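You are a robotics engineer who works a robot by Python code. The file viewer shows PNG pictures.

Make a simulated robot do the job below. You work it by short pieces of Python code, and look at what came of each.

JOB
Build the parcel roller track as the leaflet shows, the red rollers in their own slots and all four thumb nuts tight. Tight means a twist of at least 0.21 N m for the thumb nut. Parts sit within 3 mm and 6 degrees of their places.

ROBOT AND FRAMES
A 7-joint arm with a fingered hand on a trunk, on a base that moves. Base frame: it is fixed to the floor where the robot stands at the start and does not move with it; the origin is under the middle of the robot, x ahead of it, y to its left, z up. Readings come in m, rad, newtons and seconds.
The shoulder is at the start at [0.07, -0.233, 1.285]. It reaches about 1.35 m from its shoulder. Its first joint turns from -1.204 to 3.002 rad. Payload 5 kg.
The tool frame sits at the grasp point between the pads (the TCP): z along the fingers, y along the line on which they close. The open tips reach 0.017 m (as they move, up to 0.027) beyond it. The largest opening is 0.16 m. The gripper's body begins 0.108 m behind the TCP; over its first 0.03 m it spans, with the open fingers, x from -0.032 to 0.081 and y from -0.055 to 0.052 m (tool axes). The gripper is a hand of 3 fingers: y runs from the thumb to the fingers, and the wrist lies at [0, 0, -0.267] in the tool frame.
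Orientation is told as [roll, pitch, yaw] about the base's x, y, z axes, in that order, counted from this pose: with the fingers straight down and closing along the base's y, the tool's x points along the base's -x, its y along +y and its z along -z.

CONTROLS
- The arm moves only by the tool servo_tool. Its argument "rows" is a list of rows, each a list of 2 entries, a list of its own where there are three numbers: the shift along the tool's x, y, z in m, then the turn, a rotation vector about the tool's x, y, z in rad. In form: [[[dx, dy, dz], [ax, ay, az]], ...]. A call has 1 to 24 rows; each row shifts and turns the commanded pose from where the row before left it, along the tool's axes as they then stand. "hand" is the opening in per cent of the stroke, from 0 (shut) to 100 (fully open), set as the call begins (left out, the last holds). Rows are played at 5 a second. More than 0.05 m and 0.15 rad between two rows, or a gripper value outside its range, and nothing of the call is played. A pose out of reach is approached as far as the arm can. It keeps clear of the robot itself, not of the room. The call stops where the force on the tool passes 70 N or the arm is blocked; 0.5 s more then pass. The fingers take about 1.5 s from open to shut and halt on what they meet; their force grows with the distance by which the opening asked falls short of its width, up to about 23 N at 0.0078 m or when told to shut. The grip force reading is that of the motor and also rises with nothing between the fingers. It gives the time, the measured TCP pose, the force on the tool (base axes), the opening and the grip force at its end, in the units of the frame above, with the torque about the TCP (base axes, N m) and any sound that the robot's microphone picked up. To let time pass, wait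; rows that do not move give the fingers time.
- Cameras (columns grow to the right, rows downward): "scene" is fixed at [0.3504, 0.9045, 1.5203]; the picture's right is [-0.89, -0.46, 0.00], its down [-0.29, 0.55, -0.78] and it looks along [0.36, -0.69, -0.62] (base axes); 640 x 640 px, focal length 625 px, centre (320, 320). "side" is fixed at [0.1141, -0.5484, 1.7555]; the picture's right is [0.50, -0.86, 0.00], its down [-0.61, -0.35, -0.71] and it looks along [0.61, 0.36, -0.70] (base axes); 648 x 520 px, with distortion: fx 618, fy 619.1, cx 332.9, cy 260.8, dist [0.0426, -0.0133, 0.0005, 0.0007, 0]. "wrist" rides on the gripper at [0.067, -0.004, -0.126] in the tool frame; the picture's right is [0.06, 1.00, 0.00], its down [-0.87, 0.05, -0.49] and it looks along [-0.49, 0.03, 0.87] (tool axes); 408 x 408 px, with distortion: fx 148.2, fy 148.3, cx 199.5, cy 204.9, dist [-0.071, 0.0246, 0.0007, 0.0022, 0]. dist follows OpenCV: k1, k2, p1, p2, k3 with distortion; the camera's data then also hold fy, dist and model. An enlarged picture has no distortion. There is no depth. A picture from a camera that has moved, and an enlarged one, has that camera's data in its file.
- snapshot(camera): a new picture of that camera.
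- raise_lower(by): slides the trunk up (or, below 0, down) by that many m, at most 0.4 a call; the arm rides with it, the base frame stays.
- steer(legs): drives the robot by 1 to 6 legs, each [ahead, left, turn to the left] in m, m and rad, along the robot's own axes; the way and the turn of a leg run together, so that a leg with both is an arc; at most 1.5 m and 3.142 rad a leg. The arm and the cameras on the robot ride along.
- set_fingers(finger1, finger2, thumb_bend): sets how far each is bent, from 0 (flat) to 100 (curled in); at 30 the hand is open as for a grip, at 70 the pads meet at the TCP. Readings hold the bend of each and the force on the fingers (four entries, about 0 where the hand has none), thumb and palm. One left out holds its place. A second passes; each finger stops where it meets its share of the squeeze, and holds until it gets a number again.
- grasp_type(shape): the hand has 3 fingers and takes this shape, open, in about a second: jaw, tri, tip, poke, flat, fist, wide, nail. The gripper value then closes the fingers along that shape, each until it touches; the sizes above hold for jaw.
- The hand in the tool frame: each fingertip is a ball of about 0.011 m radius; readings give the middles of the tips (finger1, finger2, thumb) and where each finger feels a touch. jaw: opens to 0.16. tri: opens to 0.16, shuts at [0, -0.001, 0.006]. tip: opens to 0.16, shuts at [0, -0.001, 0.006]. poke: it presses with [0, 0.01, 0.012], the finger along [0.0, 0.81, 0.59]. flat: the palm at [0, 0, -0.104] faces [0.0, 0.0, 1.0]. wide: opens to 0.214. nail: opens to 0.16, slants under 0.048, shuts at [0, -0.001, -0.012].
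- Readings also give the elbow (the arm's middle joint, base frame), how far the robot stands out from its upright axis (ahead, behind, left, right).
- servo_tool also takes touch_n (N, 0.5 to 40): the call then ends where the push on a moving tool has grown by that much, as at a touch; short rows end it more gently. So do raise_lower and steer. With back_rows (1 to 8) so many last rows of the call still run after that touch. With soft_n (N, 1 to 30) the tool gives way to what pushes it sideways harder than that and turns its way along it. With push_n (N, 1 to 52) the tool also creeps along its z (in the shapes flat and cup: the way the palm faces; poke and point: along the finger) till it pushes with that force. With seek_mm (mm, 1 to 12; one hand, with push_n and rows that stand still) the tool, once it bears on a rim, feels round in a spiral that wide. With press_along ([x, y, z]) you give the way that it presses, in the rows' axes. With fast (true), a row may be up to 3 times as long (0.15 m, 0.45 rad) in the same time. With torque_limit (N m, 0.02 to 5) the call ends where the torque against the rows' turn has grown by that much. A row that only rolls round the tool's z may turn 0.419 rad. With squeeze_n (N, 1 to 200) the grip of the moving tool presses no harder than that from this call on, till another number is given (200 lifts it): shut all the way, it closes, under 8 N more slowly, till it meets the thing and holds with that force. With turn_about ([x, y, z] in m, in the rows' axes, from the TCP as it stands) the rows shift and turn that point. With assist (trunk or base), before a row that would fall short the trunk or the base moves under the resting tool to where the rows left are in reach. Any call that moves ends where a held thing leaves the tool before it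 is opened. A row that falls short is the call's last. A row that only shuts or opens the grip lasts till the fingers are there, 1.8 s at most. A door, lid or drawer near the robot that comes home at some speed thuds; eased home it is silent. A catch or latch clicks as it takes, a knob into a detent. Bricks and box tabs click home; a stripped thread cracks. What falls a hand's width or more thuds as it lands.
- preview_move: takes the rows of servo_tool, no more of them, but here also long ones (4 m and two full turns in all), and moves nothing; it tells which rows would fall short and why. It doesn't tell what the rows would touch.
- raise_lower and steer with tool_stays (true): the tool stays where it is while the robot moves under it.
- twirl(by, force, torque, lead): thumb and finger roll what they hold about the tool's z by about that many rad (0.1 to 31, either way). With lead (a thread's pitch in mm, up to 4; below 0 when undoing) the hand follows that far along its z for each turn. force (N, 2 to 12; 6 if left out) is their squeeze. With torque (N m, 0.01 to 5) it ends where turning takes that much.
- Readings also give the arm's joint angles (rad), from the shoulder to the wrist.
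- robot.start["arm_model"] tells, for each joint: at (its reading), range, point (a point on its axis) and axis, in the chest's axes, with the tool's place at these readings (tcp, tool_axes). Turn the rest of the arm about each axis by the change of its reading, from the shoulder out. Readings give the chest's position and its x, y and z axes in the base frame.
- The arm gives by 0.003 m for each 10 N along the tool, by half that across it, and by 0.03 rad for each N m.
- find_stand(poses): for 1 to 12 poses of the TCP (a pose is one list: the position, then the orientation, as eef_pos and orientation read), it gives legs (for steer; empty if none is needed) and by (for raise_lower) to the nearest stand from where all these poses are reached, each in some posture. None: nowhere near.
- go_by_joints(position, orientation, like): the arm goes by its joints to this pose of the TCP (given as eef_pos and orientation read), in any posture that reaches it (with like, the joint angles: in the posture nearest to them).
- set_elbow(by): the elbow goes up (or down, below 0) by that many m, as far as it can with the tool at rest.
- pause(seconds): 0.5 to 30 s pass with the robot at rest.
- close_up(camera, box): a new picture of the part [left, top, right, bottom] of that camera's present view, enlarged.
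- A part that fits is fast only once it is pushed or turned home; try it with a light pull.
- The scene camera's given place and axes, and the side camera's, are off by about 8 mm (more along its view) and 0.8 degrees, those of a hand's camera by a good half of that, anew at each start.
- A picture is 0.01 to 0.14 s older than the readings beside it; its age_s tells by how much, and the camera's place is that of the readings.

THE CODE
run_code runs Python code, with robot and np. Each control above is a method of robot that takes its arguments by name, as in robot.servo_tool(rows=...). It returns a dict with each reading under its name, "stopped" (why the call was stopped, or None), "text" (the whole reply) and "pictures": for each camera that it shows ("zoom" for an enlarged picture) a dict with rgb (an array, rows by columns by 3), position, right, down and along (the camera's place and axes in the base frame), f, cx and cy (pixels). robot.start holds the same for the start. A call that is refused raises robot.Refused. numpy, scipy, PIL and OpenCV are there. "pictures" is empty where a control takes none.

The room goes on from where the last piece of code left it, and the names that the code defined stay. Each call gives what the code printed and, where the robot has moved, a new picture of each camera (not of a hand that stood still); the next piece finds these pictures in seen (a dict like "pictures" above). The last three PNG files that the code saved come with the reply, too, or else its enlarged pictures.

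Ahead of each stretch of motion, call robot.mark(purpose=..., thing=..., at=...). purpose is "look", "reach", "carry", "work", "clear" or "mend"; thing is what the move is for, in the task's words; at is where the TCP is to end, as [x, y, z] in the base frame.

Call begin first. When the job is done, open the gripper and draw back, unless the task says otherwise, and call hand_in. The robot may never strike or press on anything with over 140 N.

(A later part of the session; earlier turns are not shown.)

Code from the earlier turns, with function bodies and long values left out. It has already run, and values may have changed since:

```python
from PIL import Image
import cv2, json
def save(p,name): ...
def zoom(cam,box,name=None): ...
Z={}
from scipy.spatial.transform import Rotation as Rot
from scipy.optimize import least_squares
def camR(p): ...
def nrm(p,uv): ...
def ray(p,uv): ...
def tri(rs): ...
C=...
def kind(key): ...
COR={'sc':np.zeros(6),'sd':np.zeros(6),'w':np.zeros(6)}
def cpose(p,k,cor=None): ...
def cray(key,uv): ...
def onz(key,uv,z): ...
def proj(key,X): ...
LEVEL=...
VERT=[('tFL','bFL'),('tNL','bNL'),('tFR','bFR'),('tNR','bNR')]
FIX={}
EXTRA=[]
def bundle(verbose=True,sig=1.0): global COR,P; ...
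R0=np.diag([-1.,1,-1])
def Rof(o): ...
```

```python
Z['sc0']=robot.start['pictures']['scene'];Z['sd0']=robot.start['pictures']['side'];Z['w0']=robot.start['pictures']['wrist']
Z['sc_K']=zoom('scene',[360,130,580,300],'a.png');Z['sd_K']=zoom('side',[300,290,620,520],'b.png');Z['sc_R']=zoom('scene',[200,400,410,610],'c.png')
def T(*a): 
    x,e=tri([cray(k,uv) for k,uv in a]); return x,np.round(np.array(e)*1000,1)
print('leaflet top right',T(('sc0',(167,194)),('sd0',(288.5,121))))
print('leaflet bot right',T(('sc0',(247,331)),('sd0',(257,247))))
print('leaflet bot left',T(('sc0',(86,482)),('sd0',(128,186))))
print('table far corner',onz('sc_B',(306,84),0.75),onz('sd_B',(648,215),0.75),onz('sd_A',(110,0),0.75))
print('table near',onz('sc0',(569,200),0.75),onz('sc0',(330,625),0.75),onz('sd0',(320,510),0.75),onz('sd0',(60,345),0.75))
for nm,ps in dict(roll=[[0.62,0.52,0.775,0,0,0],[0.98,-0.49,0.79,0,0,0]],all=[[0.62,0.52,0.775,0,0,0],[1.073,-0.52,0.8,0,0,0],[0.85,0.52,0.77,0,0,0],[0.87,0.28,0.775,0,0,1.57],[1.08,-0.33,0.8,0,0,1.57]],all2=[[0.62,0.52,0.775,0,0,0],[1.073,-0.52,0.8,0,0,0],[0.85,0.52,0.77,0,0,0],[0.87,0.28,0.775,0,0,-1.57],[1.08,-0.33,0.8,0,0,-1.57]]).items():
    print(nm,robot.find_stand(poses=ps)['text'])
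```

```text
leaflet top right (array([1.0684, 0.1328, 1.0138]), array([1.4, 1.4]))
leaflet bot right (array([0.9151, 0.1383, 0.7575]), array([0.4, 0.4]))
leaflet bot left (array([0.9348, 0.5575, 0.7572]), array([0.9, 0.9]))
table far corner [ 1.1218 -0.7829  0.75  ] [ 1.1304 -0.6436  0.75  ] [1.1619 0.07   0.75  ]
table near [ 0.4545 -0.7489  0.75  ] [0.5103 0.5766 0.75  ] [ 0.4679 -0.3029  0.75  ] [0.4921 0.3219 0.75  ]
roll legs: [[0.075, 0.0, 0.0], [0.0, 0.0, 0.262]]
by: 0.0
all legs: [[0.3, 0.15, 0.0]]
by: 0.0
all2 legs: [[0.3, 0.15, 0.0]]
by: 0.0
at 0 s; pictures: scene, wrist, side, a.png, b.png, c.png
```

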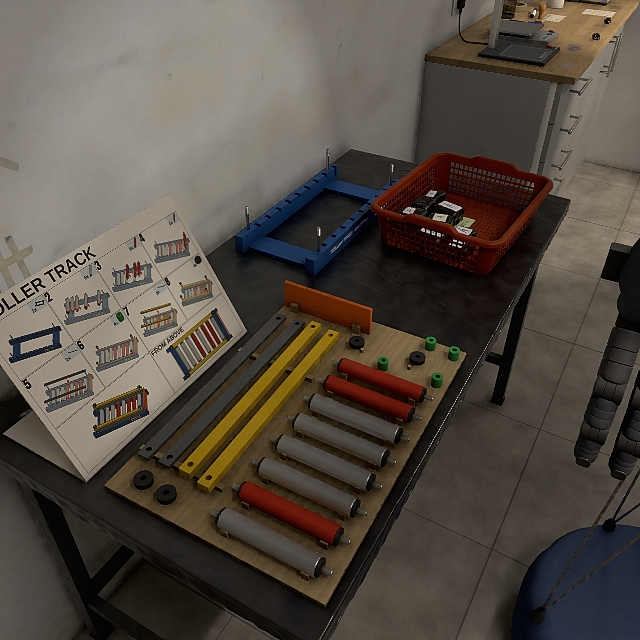

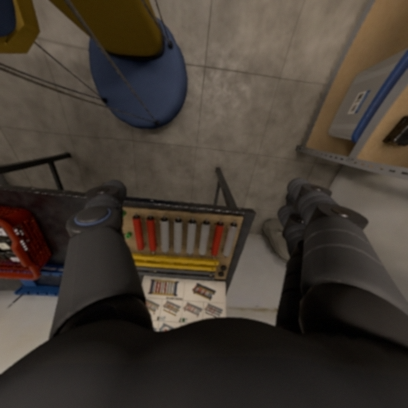

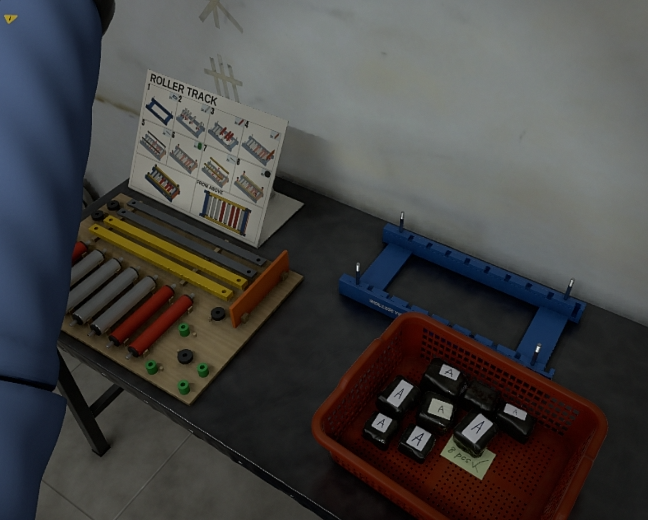

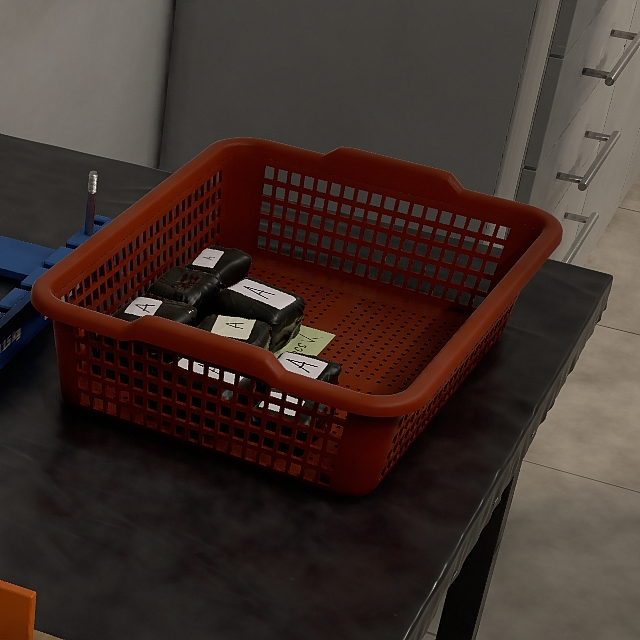

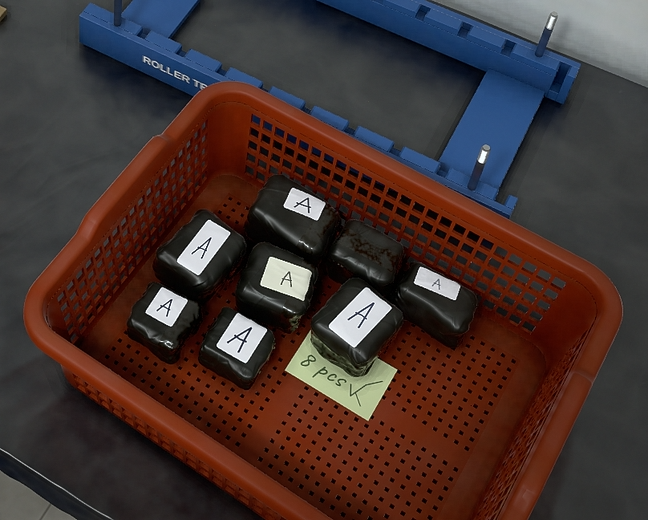

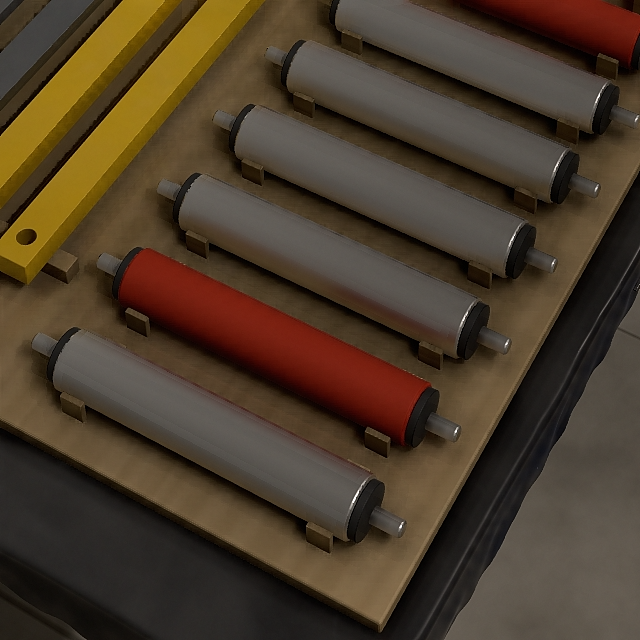

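```python
Z['sd_L']=zoom('side',[120,60,300,250]);Z['sc_L']=zoom('scene',[0,190,260,480])
print('wall',T(('sc_L',(70,132)),('sd_L',(411,65))),T(('sc_L',(18,103)),('sd_L',(376,12))))
print('basket handle',T(('sc_K',(143,318)),('sd_K',(158,138))),T(('sc_K',(270,352)),('sd_K',(88,215))))
for uv in [(225,83),(420,178),(600,270),(26,315),(620,320)]: print(onz('sd_K',uv,0.86))
for uv in [(33,295),(130,210),(225,140)]: print(onz('sc_K',uv,0.86))
print('rollers')
for a,b in [((402,528),(36,341)),((457,433),(101,261)),((507,345),(161,186)),((553,264),(217,118)),((597,189),(269,53))]:
    n_,f_=onz('sc_R',a,0.7757),onz('sc_R',b,0.7757); print(n_,f_,np.linalg.norm(n_-f_),np.degrees(np.arctan2(*(f_-n_)[[1,0]])))
for a,b in [((89,353),(371,111)),((163,397),(444,148)),((240,442),(518,186)),((321,489),(595,226))]:
    n_,f_=onz('sd_P5',a,0.7757),onz('sd_P5',b,0.7757); print(n_,f_,np.linalg.norm(n_-f_),np.degrees(np.arctan2(*(f_-n_)[[1,0]])))
def ortho(key,ctr,yaw,w,h,z,res=0.0004):
    # picture: up = +x', left = +y'
    cx,sx=np.cos(yaw),np.sin(yaw)
    jj,ii=np.meshgrid(np.arange(int(w/res)),np.arange(int(h/res)))
    a=(h/2-ii*res); b=(w/2-jj*res)
    X=np.stack([ctr[0]+a*cx-b*sx,ctr[1]+a*sx+b*cx,np.full(a.shape,z)],-1)
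    uv=proj(key,X).astype(np.float32)
    return cv2.remap(np.asarray(Z[key]['rgb']),uv[...,0],uv[...,1],cv2.INTER_CUBIC)
fc=(P['bFL']+P['bFR']+P['bNL']+P['bNR'])/4; fy=np.radians(-2.53)
def gam(im,g=0.6): return (255*(im/255.)**g).astype(np.uint8)
Image.fromarray(gam(ortho('sd_fr',fc,fy,0.48,0.26,fc[2]))).save('a.png')
Image.fromarray(gam(ortho('sc_fr',fc,fy,0.48,0.26,fc[2]))).save('b.png')
print(fc)
```

```text
wall (array([1.1874, 0.3497, 0.9817]), array([0.7, 0.7])) (array([1.1877, 0.3822, 1.024 ]), array([0.8, 0.8]))
basket handle (array([ 0.739 , -0.2623,  0.8676]), array([0.4, 0.4])) (array([ 0.6357, -0.2503,  0.8718]), array([0.1, 0.1]))
[ 0.831  -0.2841  0.86  ]
[ 0.8181 -0.4746  0.86  ]
[ 0.8036 -0.6305  0.86  ]
[ 0.5367 -0.2504  0.86  ]
[ 0.766  -0.6551  0.86  ]
[ 0.8337 -0.2708  0.86  ]
[ 0.8224 -0.4495  0.86  ]
[ 0.7993 -0.6275  0.86  ]
rollers
[0.533  0.5268 0.7757] [0.7252 0.5227 0.7757] 0.1922096027719538 -1.2493121224994732
[0.5316 0.4751 0.7757] [0.7236 0.471  0.7757] 0.19205409118495173 -1.2181179735766576
[0.5305 0.4232 0.7757] [0.7224 0.4189 0.7757] 0.1919214730955523 -1.2643918314788571
[0.5295 0.3713 0.7757] [0.7205 0.3677 0.7757] 0.19105323807396551 -1.0950197914454525
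[0.5278 0.3191 0.7757] [0.7193 0.3154 0.7757] 0.19150251964934165 -1.1036664919899302
[0.5277 0.3195 0.7757] [0.72   0.3147 0.7757] 0.19236038082706192 -1.4243349888766488
[0.5263 0.2682 0.7757] [0.7188 0.2627 0.7757] 0.19258410718968255 -1.624659574343277
[0.5251 0.2168 0.7757] [0.7172 0.2113 0.7757] 0.19221889169496514 -1.6391706331866307
[0.5241 0.1646 0.7757] [0.7154 0.1591 0.7757] 0.19146965591656318 -1.6267694721970236
[ 0.986  -0.3291  0.797 ]
at 0 s; pictures: a.png, b.png
```

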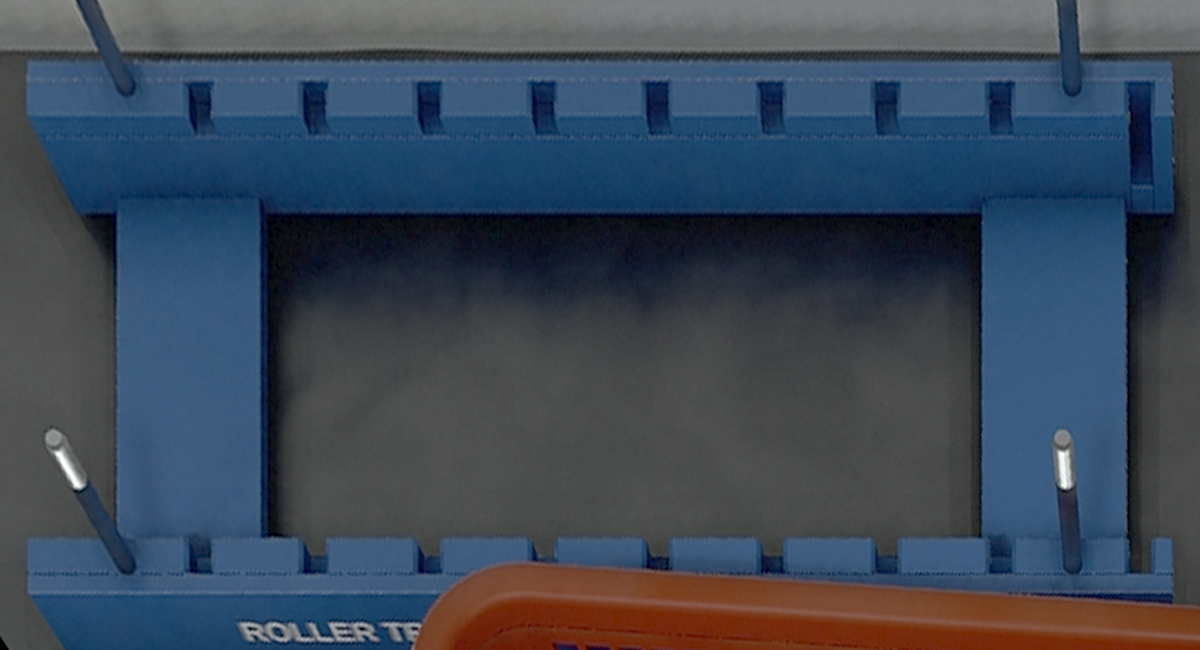

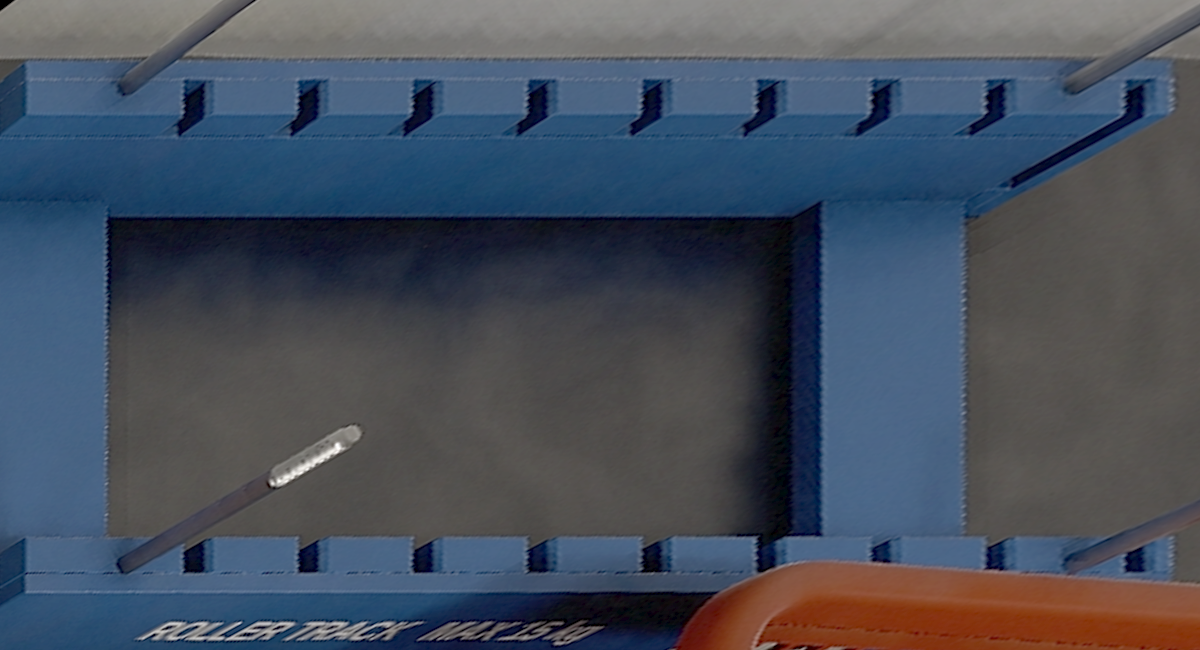

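```python
Z['w0_c']=zoom('wrist',[0,0,260,260],'a.png')
im=gam(np.asarray(Z['w0_c']['rgb'])); Image.fromarray(im).resize((816,816),Image.BICUBIC).save('a.png')
Z['sc_base']=zoom('scene',[400,400,640,640]); Image.fromarray(gam(np.asarray(Z['sc_base']['rgb']))).save('b.png')
for uv in [(513,640),(520,590),(545,550),(580,530),(620,524)]: print('base edge',onz('sc0',uv,0.2),onz('sc0',uv,0.1))
print('leg',onz('sc0',(497,402),0),onz('sd0',(102,455),0))
Image.fromarray(gam(ortho('sc0',[0.72,0.3],np.radians(-1.4),0.62,0.44,0.778,0.0005))).save('c.png')
```

```text
base edge [0.2695 0.185  0.2   ] [0.2637 0.1298 0.1   ]
base edge [0.2826 0.0682 0.2   ] [0.2777 0.0043 0.1   ]
base edge [ 0.2537 -0.0582  0.2   ] [ 0.2467 -0.1316  0.1   ]
base edge [ 0.1896 -0.1523  0.2   ] [ 0.1777 -0.2327  0.1   ]
base edge [ 0.1054 -0.2151  0.2   ] [ 0.0873 -0.3003  0.1   ]
leg [ 0.5023 -0.697   0.    ] [0.5465 0.5368 0.    ]
at 0 s; pictures: a.png, b.png, c.png
```

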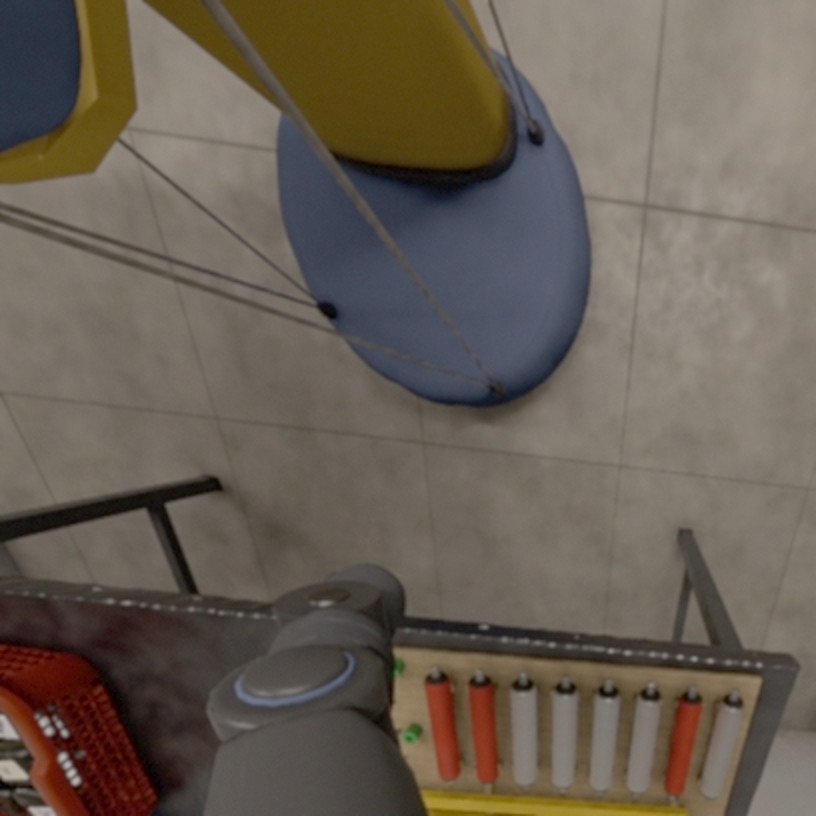

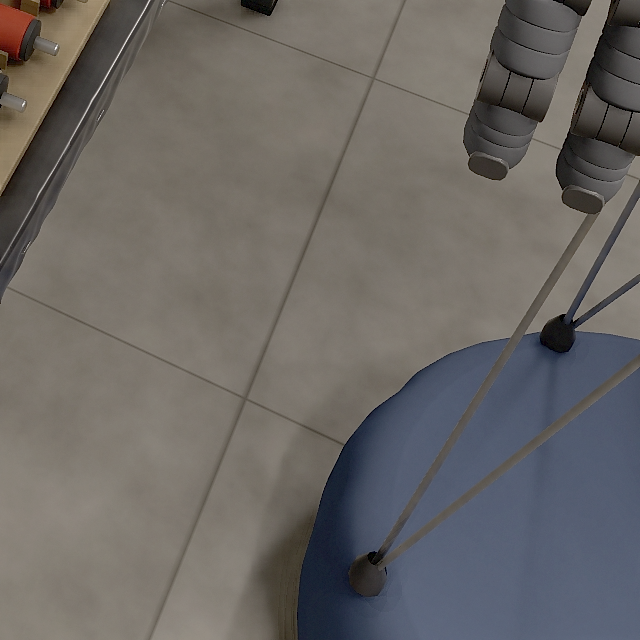

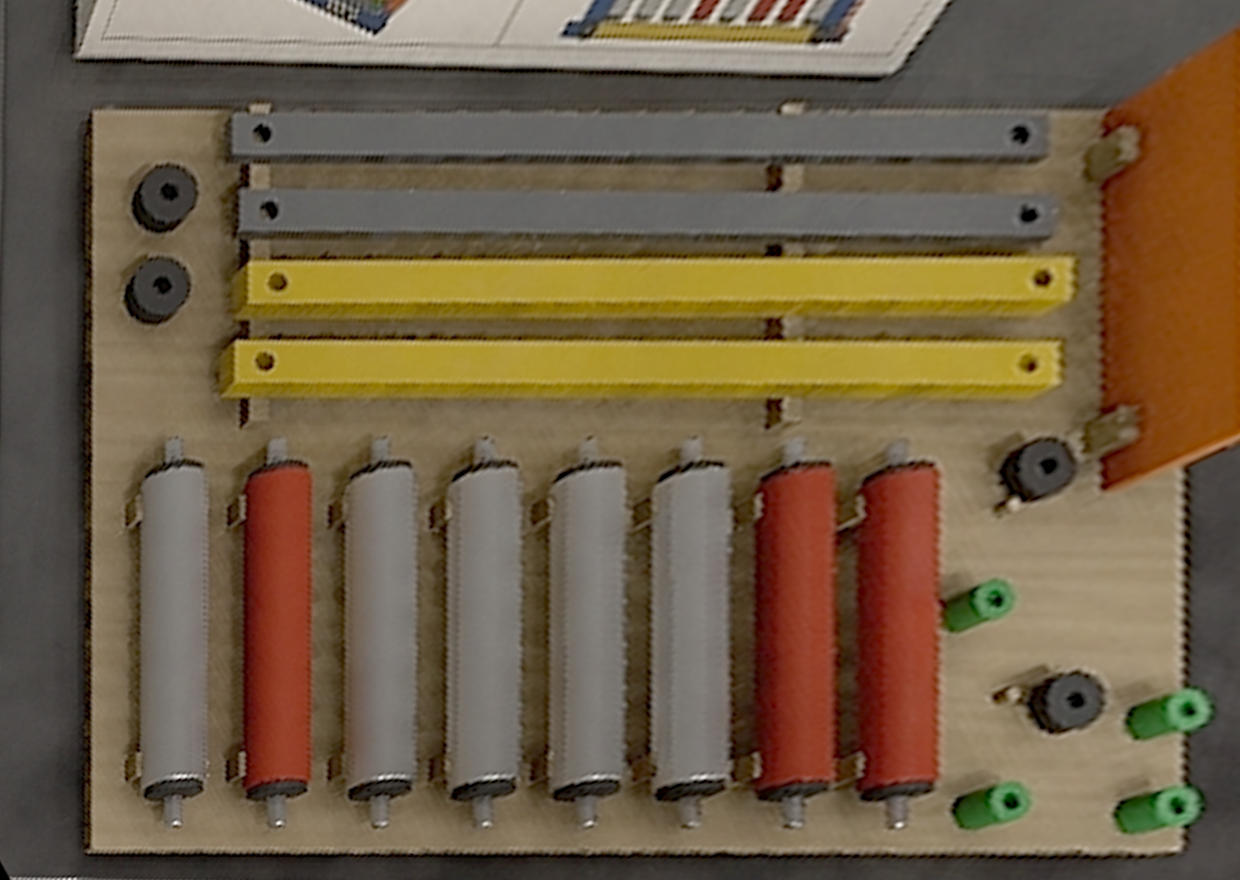

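```python
AM=robot.start['arm_model']; q0=np.array(AM['at']); AX=np.array(AM['axis']); AX/=np.linalg.norm(AX,axis=1)[:,None]; PT=np.array(AM['point']); RNG=np.array(AM['range'])
TC0=np.array(AM['tcp']); TR0=np.array(AM['tool_axes']).T; U,_,Vt=np.linalg.svd(TR0); TR0=U@Vt
def fk(q,full=False):
    R=np.eye(3); t=np.zeros(3); pts=[];axs=[]
    for i in range(7):
        pts.append(R@PT[i]+t); axs.append(R@AX[i])
        Ri=Rot.from_rotvec(AX[i]*(q[i]-q0[i])).as_matrix()
        t=t+R@(PT[i]-Ri@PT[i]); R=R@Ri
    if full: return R@TC0+t,R@TR0,np.array(pts),np.array(axs)
    return R@TC0+t,R@TR0
def ik(p,R,q,it=60):
    q=np.array(q,float); mid=RNG.mean(1); half=(RNG[:,1]-RNG[:,0])/2
    for k in range(it):
        x,Rx,pts,axs=fk(q,True)
        e=np.r_[p-x,Rot.from_matrix(R@Rx.T).as_rotvec()*0.3]
        J=np.r_[np.cross(axs,x-pts).T,axs.T*0.3]
        Ji=J.T@np.linalg.inv(J@J.T+1e-4*np.eye(6))
        u=(q-mid)/half; g=-u**5*0.15*(k<it-8)
        dq=Ji@e+(np.eye(7)-Ji@J)@g; dq*=min(1,0.4/np.abs(dq).max()) if np.abs(dq).max()>0 else 1
        q=np.clip(q+dq,RNG[:,0],RNG[:,1])
    x,Rx=fk(q); err=np.linalg.norm(np.r_[p-x,Rot.from_matrix(R@Rx.T).as_rotvec()*0.3])
    return q,err,np.minimum(q-RNG[:,0],RNG[:,1]-q)
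print(fk(np.zeros(7),True)[2])
key=[('r1',[0.629,0.525,0.775],0),('r6',[0.622,0.265,0.775],0),('r8',[0.62,0.16,0.775],0),('sl1',[0.993,-0.17,0.79],0),('stop',[0.976,-0.544,0.82],0),('g1',[0.872,0.287,0.775],1.57),('far',[1.081,-0.333,0.8],1.57),('s4',[0.529,0.03,0.77],0),('FR',[1.073,-0.522,0.84],0),('FL',[1.09,-0.144,0.84],0),('n1',[0.85,0.52,0.77],0),('hiFR',[1.073,-0.522,0.95],0)]
for b in [(0.15,0.1,0,0),(0.2,0.1,0,0),(0.2,0.15,0,0),(0.2,0.1,0,-0.1),(0.2,0.1,0,0.1),(0.2,0.2,0,0),(0.2,0.05,0.3,0),(0.25,0.15,0,0)]:
    Rb=Rot.from_euler('z',b[2]).as_matrix(); ob=np.array([b[0],b[1],1.286+b[3]]); out=[]
    for n,p,yw in key:
        q,e,m=ik(Rb.T@(np.array(p)-ob),Rb.T@Rof([0,0,yw]),[1.2,0.2,-0.8,1.4,-0.8,0.3,1.5] )
        out.append('%s %s'%(n,('%.2f/j%d/e%.2f'%(m.min(),m.argmin()+1,q[3])) if e<0.002 else 'X%.3f'%e))
    print(b,out)
```

```text
[[ 0.0657 -0.146   0.0007]
 [ 0.0656 -0.2339  0.0007]
 [ 0.0662 -0.2338 -0.1678]
 [ 0.1051 -0.2336 -0.5609]
 [ 0.0688 -0.2334 -0.9852]
 [ 0.0691 -0.2334 -1.0793]
 [ 0.0693 -0.2334 -1.1343]]
(0.15, 0.1, 0, 0) ['r1 X0.014', 'r6 0.30/j5/e2.02', 'r8 0.30/j5/e2.17', 'sl1 0.24/j5/e1.48', 'stop 0.17/j5/e1.19', 'g1 0.29/j5/e1.47', 'far 0.22/j5/e1.09', 's4 0.05/j4/e2.46', 'FR 0.15/j5/e0.84', 'FL 0.22/j5/e1.18', 'n1 X0.024', 'hiFR 0.09/j5/e0.90']
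(0.2, 0.1, 0, 0) ['r1 X0.029', 'r6 0.30/j5/e2.10', 'r8 0.26/j4/e2.26', 'sl1 0.24/j5/e1.63', 'stop 0.16/j5/e1.35', 'g1 0.30/j5/e1.59', 'far 0.23/j5/e1.28', 's4 X0.015', 'FR 0.16/j5/e1.07', 'FL 0.23/j5/e1.37', 'n1 0.00/j2/e1.09', 'hiFR 0.09/j5/e1.12']
(0.2, 0.15, 0, 0) ['r1 0.03/j2/e1.66', 'r6 0.30/j5/e2.18', 'r8 0.20/j4/e2.32', 'sl1 0.24/j5/e1.61', 'stop 0.16/j5/e1.25', 'g1 0.30/j5/e1.67', 'far 0.22/j5/e1.23', 's4 X0.041', 'FR 0.15/j5/e0.96', 'FL 0.22/j5/e1.36', 'n1 0.10/j2/e1.24', 'hiFR 0.08/j5/e1.01']
(0.2, 0.1, 0, -0.1) ['r1 X0.027', 'r6 0.33/j4/e2.18', 'r8 0.17/j4/e2.35', 'sl1 0.21/j5/e1.69', 'stop 0.09/j5/e1.40', 'g1 0.32/j5/e1.67', 'far 0.18/j5/e1.34', 's4 X0.095', 'FR 0.10/j5/e1.12', 'FL 0.20/j5/e1.41', 'n1 0.01/j2/e1.20', 'hiFR 0.03/j5/e1.11']
(0.2, 0.1, 0, 0.1) ['r1 X0.019', 'r6 0.26/j5/e1.98', 'r8 0.27/j5/e2.13', 'sl1 0.28/j5/e1.52', 'stop 0.24/j5/e1.26', 'g1 0.28/j5/e1.47', 'far 0.28/j5/e1.17', 's4 0.13/j4/e2.38', 'FR 0.23/j5/e0.98', 'FL 0.26/j5/e1.27', 'n1 X0.010', 'hiFR 0.16/j5/e1.08']
(0.2, 0.2, 0, 0) ['r1 0.11/j2/e1.78', 'r6 0.27/j4/e2.25', 'r8 0.14/j4/e2.37', 'sl1 0.23/j5/e1.59', 'stop 0.15/j5/e1.14', 'g1 0.30/j5/e1.74', 'far 0.21/j5/e1.17', 's4 X0.059', 'FR 0.14/j5/e0.82', 'FL 0.21/j5/e1.34', 'n1 0.19/j2/e1.37', 'hiFR 0.06/j5/e0.87']
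(0.2, 0.05, 0.3, 0) ['r1 0.17/j2/e1.57', 'r6 0.29/j5/e2.15', 'r8 0.19/j4/e2.33', 'sl1 0.19/j5/e1.80', 'stop 0.08/j5/e1.55', 'g1 0.30/j5/e1.70', 'far 0.18/j5/e1.50', 's4 X0.060', 'FR 0.09/j5/e1.32', 'FL 0.19/j5/e1.57', 'n1 0.24/j5/e1.21', 'hiFR X0.010']
(0.25, 0.15, 0, 0) ['r1 0.00/j2/e1.73', 'r6 0.26/j4/e2.25', 'r8 0.12/j4/e2.40', 'sl1 0.23/j5/e1.75', 'stop 0.14/j5/e1.40', 'g1 0.31/j5/e1.78', 'far 0.22/j5/e1.40', 's4 X0.091', 'FR 0.15/j5/e1.16', 'FL 0.22/j5/e1.52', 'n1 0.10/j2/e1.37', 'hiFR 0.07/j5/e1.20']
at 0 s; pictures: none, as the robot has not moved
```

```python
import itertools,time
t0=time.time()
key2=[k for k in key if k[0] in('r1','s4','FR','n1','hiFR','stop')]+[('s4hi',[0.529,0.03,0.9],0),('r1hi',[0.629,0.525,0.88],0)]
resu=[]
for b in itertools.product([0.14,0.18,0.22],[0.0,0.06,0.12],[0.15,0.3,0.45],[0.05,0.12,0.2]):
    Rb=Rot.from_euler('z',b[2]).as_matrix(); ob=np.array([b[0],b[1],1.286+b[3]]); out=[];mm=[]
    for n,p,yw in key2:
        q,e,m=ik(Rb.T@(np.array(p)-ob),Rb.T@Rof([0,0,yw]),[1.2,0.2,-0.8,1.4,-0.8,0.3,1.5],it=25)
        mm.append(min(m.min(),(q[3]-0.5)/2) if e<0.002 else -e)
        out.append('%s %s'%(n,('%.2f/j%d/e%.2f'%(m.min(),m.argmin()+1,q[3])) if e<0.002 else 'X%.3f'%e))
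    resu.append((min(mm),b,out))
resu.sort(key=lambda r:-r[0])
for r in resu[:10]: print(round(r[0],3),r[1],r[2])
print(time.time()-t0)
```

```text
0.085 (0.14, 0.06, 0.3, 0.2) ['r1 0.19/j5/e1.22', 'stop 0.34/j5/e1.17', 's4 0.19/j5/e2.19', 'FR 0.28/j5/e0.86', 'n1 0.20/j2/e0.68', 'hiFR 0.16/j5/e1.02', 's4hi 0.08/j4/e2.43', 'r1hi 0.19/j5/e1.40']
0.058 (0.22, 0.0, 0.3, 0.2) ['r1 0.10/j2/e1.14', 'stop 0.38/j5/e1.49', 's4 0.17/j5/e2.21', 'FR 0.30/j5/e1.27', 'n1 0.10/j2/e0.68', 'hiFR 0.16/j5/e1.39', 's4hi 0.06/j4/e2.46', 'r1hi 0.09/j2/e1.33']
0.052 (0.14, 0.0, 0.45, 0.2) ['r1 0.19/j5/e1.15', 'stop 0.42/j5/e1.33', 's4 0.18/j5/e2.19', 'FR 0.30/j5/e1.06', 'n1 0.24/j5/e0.60', 'hiFR 0.15/j5/e1.19', 's4hi 0.09/j4/e2.43', 'r1hi 0.19/j5/e1.33']
0.042 (0.18, 0.0, 0.45, 0.2) ['r1 0.18/j5/e1.21', 'stop 0.48/j5/e1.45', 's4 0.17/j5/e2.23', 'FR 0.33/j5/e1.21', 'n1 0.23/j5/e0.76', 'hiFR 0.17/j5/e1.33', 's4hi 0.04/j4/e2.47', 'r1hi 0.19/j5/e1.38']
0.04 (0.18, 0.12, 0.15, 0.2) ['r1 0.17/j5/e1.35', 'stop 0.33/j5/e1.11', 's4 0.18/j5/e2.23', 'FR 0.29/j5/e0.81', 'n1 0.18/j2/e0.88', 'hiFR 0.19/j5/e0.97', 's4hi 0.04/j4/e2.47', 'r1hi 0.16/j2/e1.52']
0.039 (0.22, 0.06, 0.15, 0.2) ['r1 0.06/j2/e1.23', 'stop 0.33/j5/e1.34', 's4 0.17/j5/e2.23', 'FR 0.29/j5/e1.10', 'n1 0.06/j2/e0.77', 'hiFR 0.18/j5/e1.23', 's4hi 0.04/j4/e2.47', 'r1hi 0.04/j2/e1.41']
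0.039 (0.14, 0.12, 0.3, 0.2) ['r1 0.20/j5/e1.39', 'stop 0.34/j5/e1.05', 's4 0.20/j5/e2.23', 'FR 0.28/j5/e0.70', 'n1 0.23/j5/e0.92', 'hiFR 0.16/j5/e0.88', 's4hi 0.04/j4/e2.47', 'r1hi 0.21/j5/e1.56']
0.035 (0.18, 0.06, 0.3, 0.2) ['r1 0.18/j5/e1.28', 'stop 0.37/j5/e1.29', 's4 0.18/j5/e2.23', 'FR 0.29/j5/e1.04', 'n1 0.22/j5/e0.83', 'hiFR 0.16/j5/e1.17', 's4hi 0.03/j4/e2.48', 'r1hi 0.19/j5/e1.46']
0.031 (0.14, 0.0, 0.3, 0.12) ['r1 0.13/j2/e1.18', 'stop 0.23/j5/e1.36', 's4 0.19/j5/e2.28', 'FR 0.20/j5/e1.09', 'n1 0.08/j2/e0.57', 'hiFR 0.08/j5/e1.18', 's4hi 0.03/j4/e2.48', 'r1hi 0.13/j2/e1.32']
0.029 (0.14, 0.06, 0.15, 0.12) ['r1 0.08/j2/e1.26', 'stop 0.23/j5/e1.20', 's4 0.19/j5/e2.29', 'FR 0.22/j5/e0.88', 'n1 0.03/j2/e0.66', 'hiFR 0.12/j5/e0.99', 's4hi 0.03/j4/e2.48', 'r1hi 0.08/j2/e1.40']
9.230989456176758
at 0 s; pictures: none, as the robot has not moved
```

```python
S=robot.start
def show(r,full=False):
    global S
    S=r
    print('t',r['clock'],'pos',r['eef_pos'],'ori',r['orientation'],'F',r['ft_force'],'T',r['wrist_torque'],'w',r['width'],'gf',r['gripper_force'],'ff',r['finger forces'],'stop',r['stopped'])
    if full: print(r['text'])
    else:
        extra=[l for l in r['text'].split('\n') if l.split(':')[0] not in ('clock','eef_pos','orientation','ft_force','wrist_torque','width','gripper_force','shape','bend','finger forces','fingertips','joint angles','elbow','trunk travel left (down, up)','robot x, y, heading','stands out','chest position','chest axes')]
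        if extra: print('   ',' | '.join(extra))
    return r
robot.mark(purpose='reach',thing='grey roller',at=[0.343,0.512,1.096])
show(robot.steer(legs=[[0.187,0.033,0.3]]),True)
show(robot.raise_lower(by=0.18,tool_stays=True),True)
```

```text
t 2.1 pos [0.3374, 0.5147, 1.0964] ori [-0.003, 0.005, 0.304] F [0.7, -0.4, -0.3] T [0.02, 0.02, 0.0] w 0.1599 gf 0.1 ff [0.1, 0.0, 0.0, 0.0, 0.0, 0.0] stop None
clock: 2.1
eef_pos: [0.3374, 0.5147, 1.0964]
orientation: [-0.003, 0.005, 0.304]
ft_force: [0.7, -0.4, -0.3]
wrist_torque: [0.02, 0.02, 0.0]
width: 0.1599
gripper_force: 0.1
shape: jaw
bend: [30.0, 30.0, 30.0]
finger forces: [0.1, 0.0, 0.0, 0.0, 0.0, 0.0]
fingertips: [[0.0148, 0.0906, 0.0066], [-0.0145, 0.0904, 0.0059], [0.0001, -0.0924, 0.0045]]
joint angles: [2.0, -0.412, -1.408, 1.895, -1.422, 0.363, 2.367]
elbow: [0.6666, 0.2399, 1.4967]
trunk travel left (down, up): [-0.675, 0.265]
robot x, y, heading: [0.173, 0.0603, 0.301]
stands out: [0.627, 0.28, 0.487, 0.323]
chest position: [0.1807, 0.0615, 1.2849]
chest axes: [[0.954, 0.2998, -0.0039], [-0.2998, 0.954, -0.0006], [0.0035, 0.0017, 1.0]]
t 3.3 pos [0.3373, 0.5145, 1.0966] ori [-0.003, 0.003, 0.304] F [-0.3, -0.3, 0.1] T [0.01, 0.01, -0.02] w 0.16 gf 0.0 ff [0.1, 0.0, 0.1, 0.0, 0.0, 0.0] stop None
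clock: 3.3
eef_pos: [0.3373, 0.5145, 1.0966]
orientation: [-0.003, 0.003, 0.304]
ft_force: [-0.3, -0.3, 0.1]
wrist_torque: [0.01, 0.01, -0.02]
width: 0.16
gripper_force: 0.0
shape: jaw
bend: [30.0, 30.0, 30.0]
finger forces: [0.1, 0.0, 0.1, 0.0, 0.0, 0.0]
fingertips: [[0.0148, 0.0906, 0.0066], [-0.0145, 0.0904, 0.0059], [0.0001, -0.0924, 0.0045]]
joint angles: [2.042, -0.414, -1.485, 1.913, -1.314, 0.365, 2.393]
elbow: [0.6604, 0.2394, 1.5387]
out of reach, approached as far as the arm can: row 1
trunk travel left (down, up): [-0.702, 0.238]
robot x, y, heading: [0.1726, 0.06, 0.301]
stands out: [0.62, 0.28, 0.487, 0.324]
chest position: [0.1808, 0.0622, 1.3099]
chest axes: [[0.9541, 0.2996, -0.0035], [-0.2996, 0.9541, -0.0005], [0.0032, 0.0015, 1.0]]
at 3 s; pictures: scene, wrist, side
```

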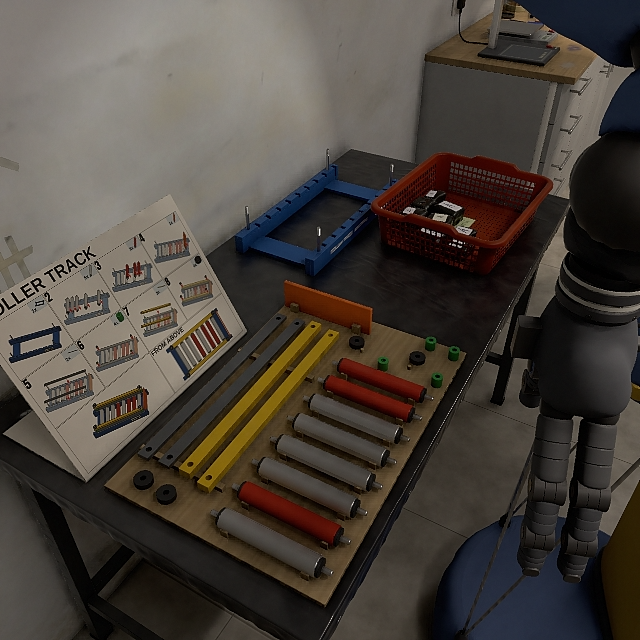

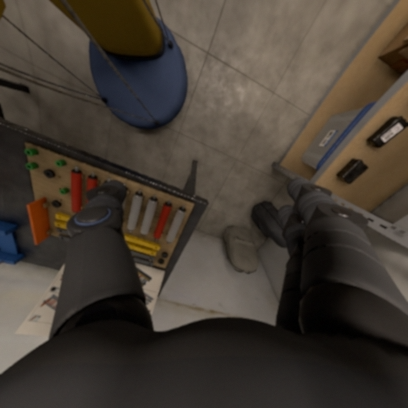

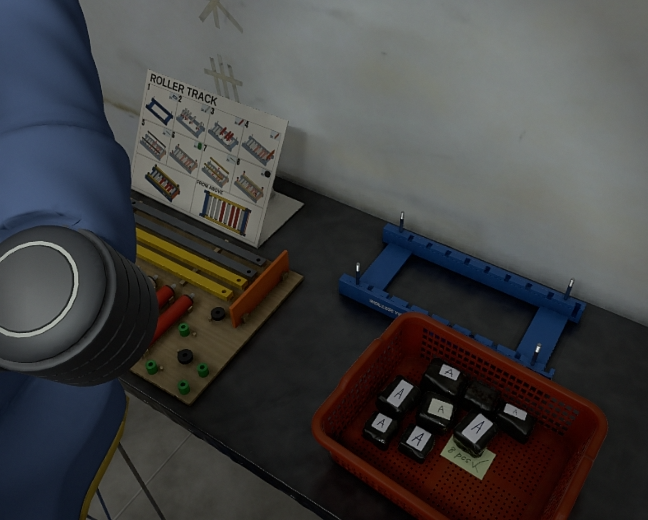

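```python
from scipy.spatial.transform import Slerp
from scipy.ndimage import gaussian_filter1d
def pose(): return np.array(S['eef_pos'],float),Rof(S['orientation'])
def rows_from(poses,start=None):
    p,R=start or pose(); rows=[]
    for q,Q in poses:
        rows.append([(R.T@(np.asarray(q)-p)).tolist(),Rot.from_matrix(R.T@Q).as_rotvec().tolist()]); p,R=np.asarray(q),Q
    return rows
def plan(way,R1=None,step=0.046,rnd=0.02,acc=0.016,rspan=(0,1),start=None,end_step=0.0,astep=0.14):
    p0,Ra=start or pose(); R1=Ra if R1 is None else R1
    W=np.array([p0]+[np.asarray(w,float) for w in way]); d=np.r_[0,np.cumsum(np.linalg.norm(np.diff(W,axis=0),axis=1))]
    L=max(d[-1],1e-6); n=max(int(L/0.001),20); s=np.linspace(0,L,n); X=np.stack([np.interp(s,d,W[:,i]) for i in range(3)],1)
    if len(W)>2 and rnd>0:
        sg=rnd/(L/n); m=min(int(4*sg),n-1)
        E=np.r_[2*X[0]-X[m:0:-1],X,2*X[-1]-X[-2:-m-2:-1]]; X=gaussian_filter1d(E,sg,axis=0,mode='nearest')[m:m+n]; X[0]=W[0]; X[-1]=W[-1]
    s=np.r_[0,np.cumsum(np.linalg.norm(np.diff(X,axis=0),axis=1))]; L=max(s[-1],1e-6)
    rv=Rot.from_matrix(Ra.T@R1).as_rotvec(); ang=np.linalg.norm(rv)
    for N in range(1,200):
        v=np.array([min(step,acc*(i+1),acc*(N-i)+end_step) for i in range(N)])
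        if v.sum()<L: continue
        u=np.cumsum(v)/v.sum(); w=np.clip((u-rspan[0])/(rspan[1]-rspan[0]),0,1)
        if np.diff(np.r_[0,w]).max()*ang<=astep: break
    return [(np.array([np.interp(a*L,s,X[:,i]) for i in range(3)]),Ra@Rot.from_rotvec(rv*b).as_matrix()) for a,b in zip(u,w)]
def pct(w): return float(np.clip(w/0.16*100,0,100))
def go(way,R1=None,hand=None,check=True,kw={},**k):
    rows=rows_from(plan(way,R1,**k))
    if check and len(rows)<=24:
        t=robot.preview_move(rows=rows)['text']
        if 'short' in t and 'no row' not in t.lower() and 'none' not in t.lower(): print('PREVIEW',t)
    for i in range(0,len(rows),24):
        a=dict(kw)
        if hand is not None and i==0: a['hand']=hand
        r=show(robot.servo_tool(rows=rows[i:i+24],**a))
        if r['stopped']: break
    return r
Z['w1_p']=zoom('wrist',[190,170,330,310],'a.png')
BY=np.radians(-1.4)
tgt=[0.629,0.5247,0.86]
rows=rows_from(plan([[0.60,0.5247,0.96],tgt],Rof([0,0,BY]),rspan=(0,0.8)));print(len(rows))
print(robot.preview_move(rows=rows))
```

```text
11
{'stopped': None, 'text': 'every row is in reach\nfingertips at the last pose, as now bent (base frame): [[0.615, 0.614, 0.855], [0.645, 0.613, 0.855], [0.625, 0.432, 0.855]]', 'every row is in reach': '', 'fingertips at the last pose, as now bent (base frame)': [[0.615, 0.614, 0.855], [0.645, 0.613, 0.855], [0.625, 0.432, 0.855]], 'pictures': {}}
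at 3 s; pictures: scene, wrist, side, a.png
```

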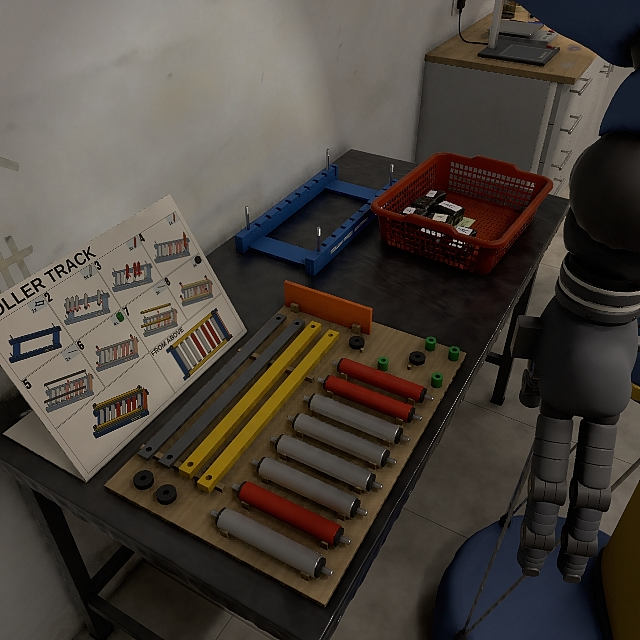

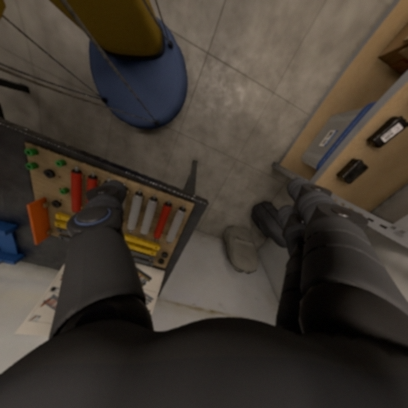

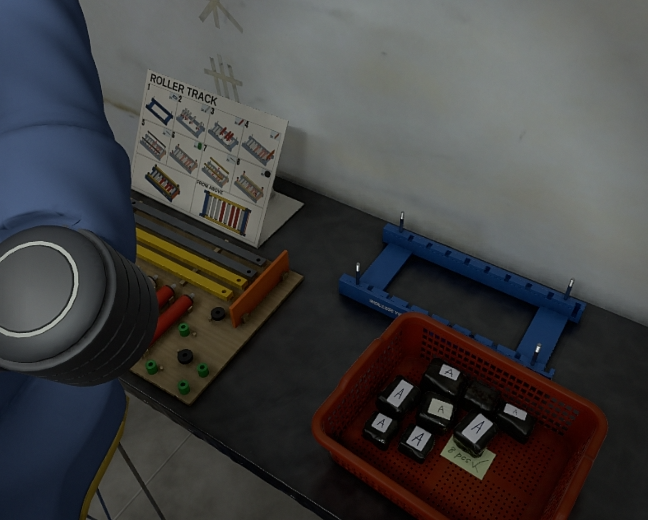

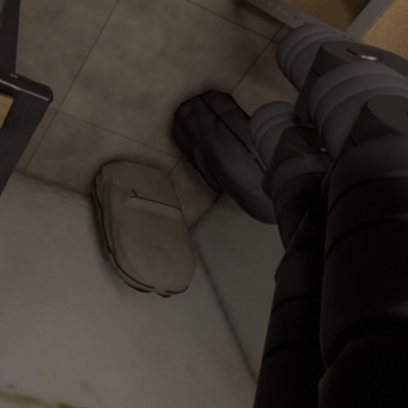

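```python
ST={}
def snap(key,cam,box=None,name=None):
    p=zoom(cam,box) if box is not None else robot.snapshot(camera=cam)['pictures'][cam]
    Z[key]=p; ST[key]={k:v for k,v in S.items() if k not in('pictures','text')}
    if name: save(p,name)
    return p
snap('sc_H1','scene',[500,490,607,597])
snap('w1_a','wrist',[15,130,115,260]);snap('w1_b','wrist',[110,175,200,275])
def go(way,R1=None,hand=None,check=True,kw={},**k):
    rows=rows_from(plan(way,R1,**k))
    if check and len(rows)<=24 and not kw.get('assist'):
        t=robot.preview_move(rows=rows)['text']
        if not t.startswith('every row is in reach'): print('PREVIEW',t); raise Exception('not in reach')
    for i in range(0,len(rows),24):
        a=dict(kw)
        if hand is not None and i==0: a['hand']=hand
        r=show(robot.servo_tool(rows=rows[i:i+24],**a))
        if r['stopped']: break
    return r
robot.mark(purpose='reach',thing='grey roller',at=tgt)
go([[0.60,0.5247,0.96],tgt],Rof([0,0,BY]),rspan=(0,0.8),hand=25)
print(S['text'])
```

```text
t 6.6 pos [0.6285, 0.5255, 0.8615] ori [0.0, -0.002, -0.026] F [-0.6, -0.9, 0.3] T [-0.02, -0.02, 0.0] w 0.0391 gf 0.0 ff [0.0, 0.1, 0.0, 0.1, 0.0, 0.2] stop None
    joints allow a turn about the tool's z of: [0.873, -5.411]
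clock: 6.6
eef_pos: [0.6285, 0.5255, 0.8615]
orientation: [0.0, -0.002, -0.026]
ft_force: [-0.6, -0.9, 0.3]
wrist_torque: [-0.02, -0.02, 0.0]
width: 0.0391
gripper_force: 0.0
shape: jaw
bend: [60.0, 60.0, 60.0]
finger forces: [0.0, 0.1, 0.0, 0.1, 0.0, 0.2]
fingertips: [[0.0152, 0.0303, 0.0071], [-0.0145, 0.03, 0.0069], [-0.0003, -0.0319, 0.0047]]
joint angles: [1.761, -0.216, -1.969, 1.658, -1.121, 0.143, 2.201]
elbow: [0.7759, 0.1664, 1.4021]
joints allow a turn about the tool's z of: [0.873, -5.411]
trunk travel left (down, up): [-0.702, 0.238]
robot x, y, heading: [0.1727, 0.0601, 0.301]
stands out: [0.694, 0.28, 0.391, 0.316]
chest position: [0.1805, 0.0608, 1.3128]
chest axes: [[0.9541, 0.2996, -0.0046], [-0.2996, 0.9541, 0.0001], [0.0044, 0.0012, 1.0]]
at 7 s; pictures: scene, wrist, side, 045_zoom.png, 046_zoom.png, 047_zoom.png
```

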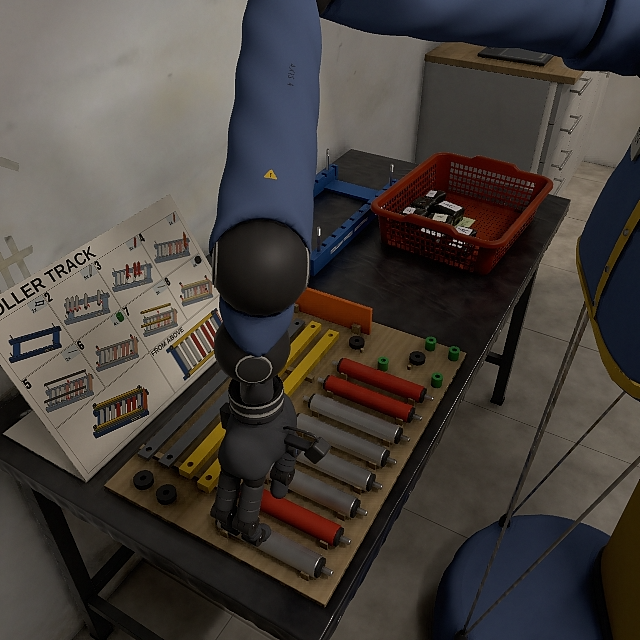

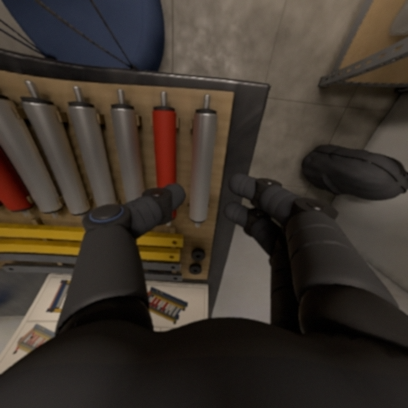

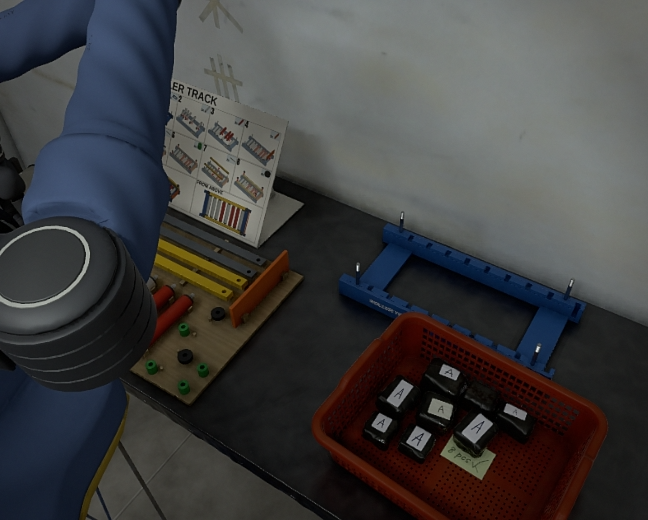

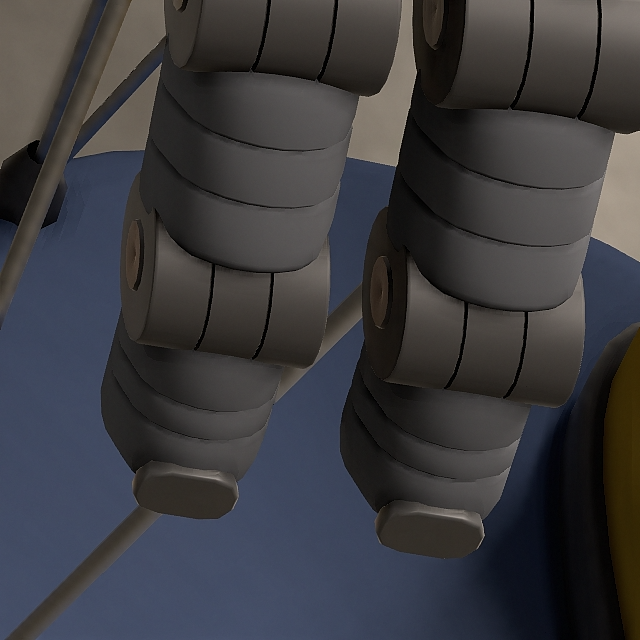

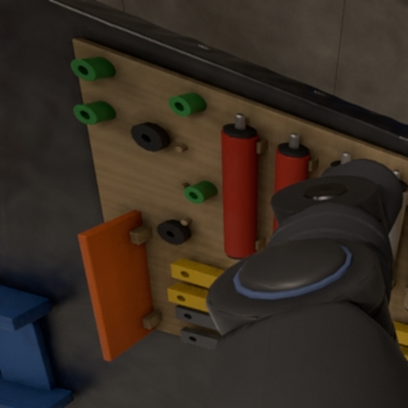

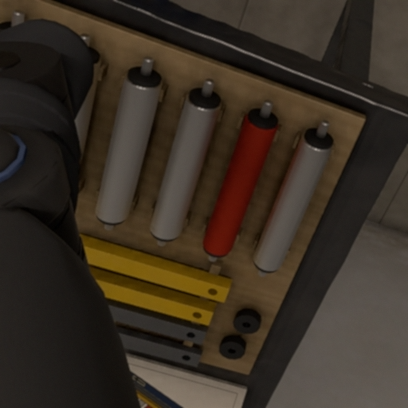

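```python
def up(key,name,s=2,g=0.65,marks=None):
    im=Image.fromarray(gam(np.asarray(Z[key]['rgb']),g)); im=im.resize((im.width*s,im.height*s),Image.BICUBIC)
    im=np.array(im)
    if marks is not None:
        for m in marks:
            u=(proj(key,m)+0.5)*s-0.5
            if np.all(np.abs(u)<5000): cv2.drawMarker(im,(int(round(u[0])),int(round(u[1]))),(0,255,255),cv2.MARKER_CROSS,9,1)
    Image.fromarray(im).save(name)
snap('w2_f','wrist',[130,150,290,310]);up('w2_f','a.png')
snap('w2_a','wrist',[100,60,240,200]);up('w2_a','b.png')
snap('sc_H2','scene',[195,440,315,560]);up('sc_H2','c.png',1)
```

```text
at 7 s; pictures: a.png, b.png, c.png
```

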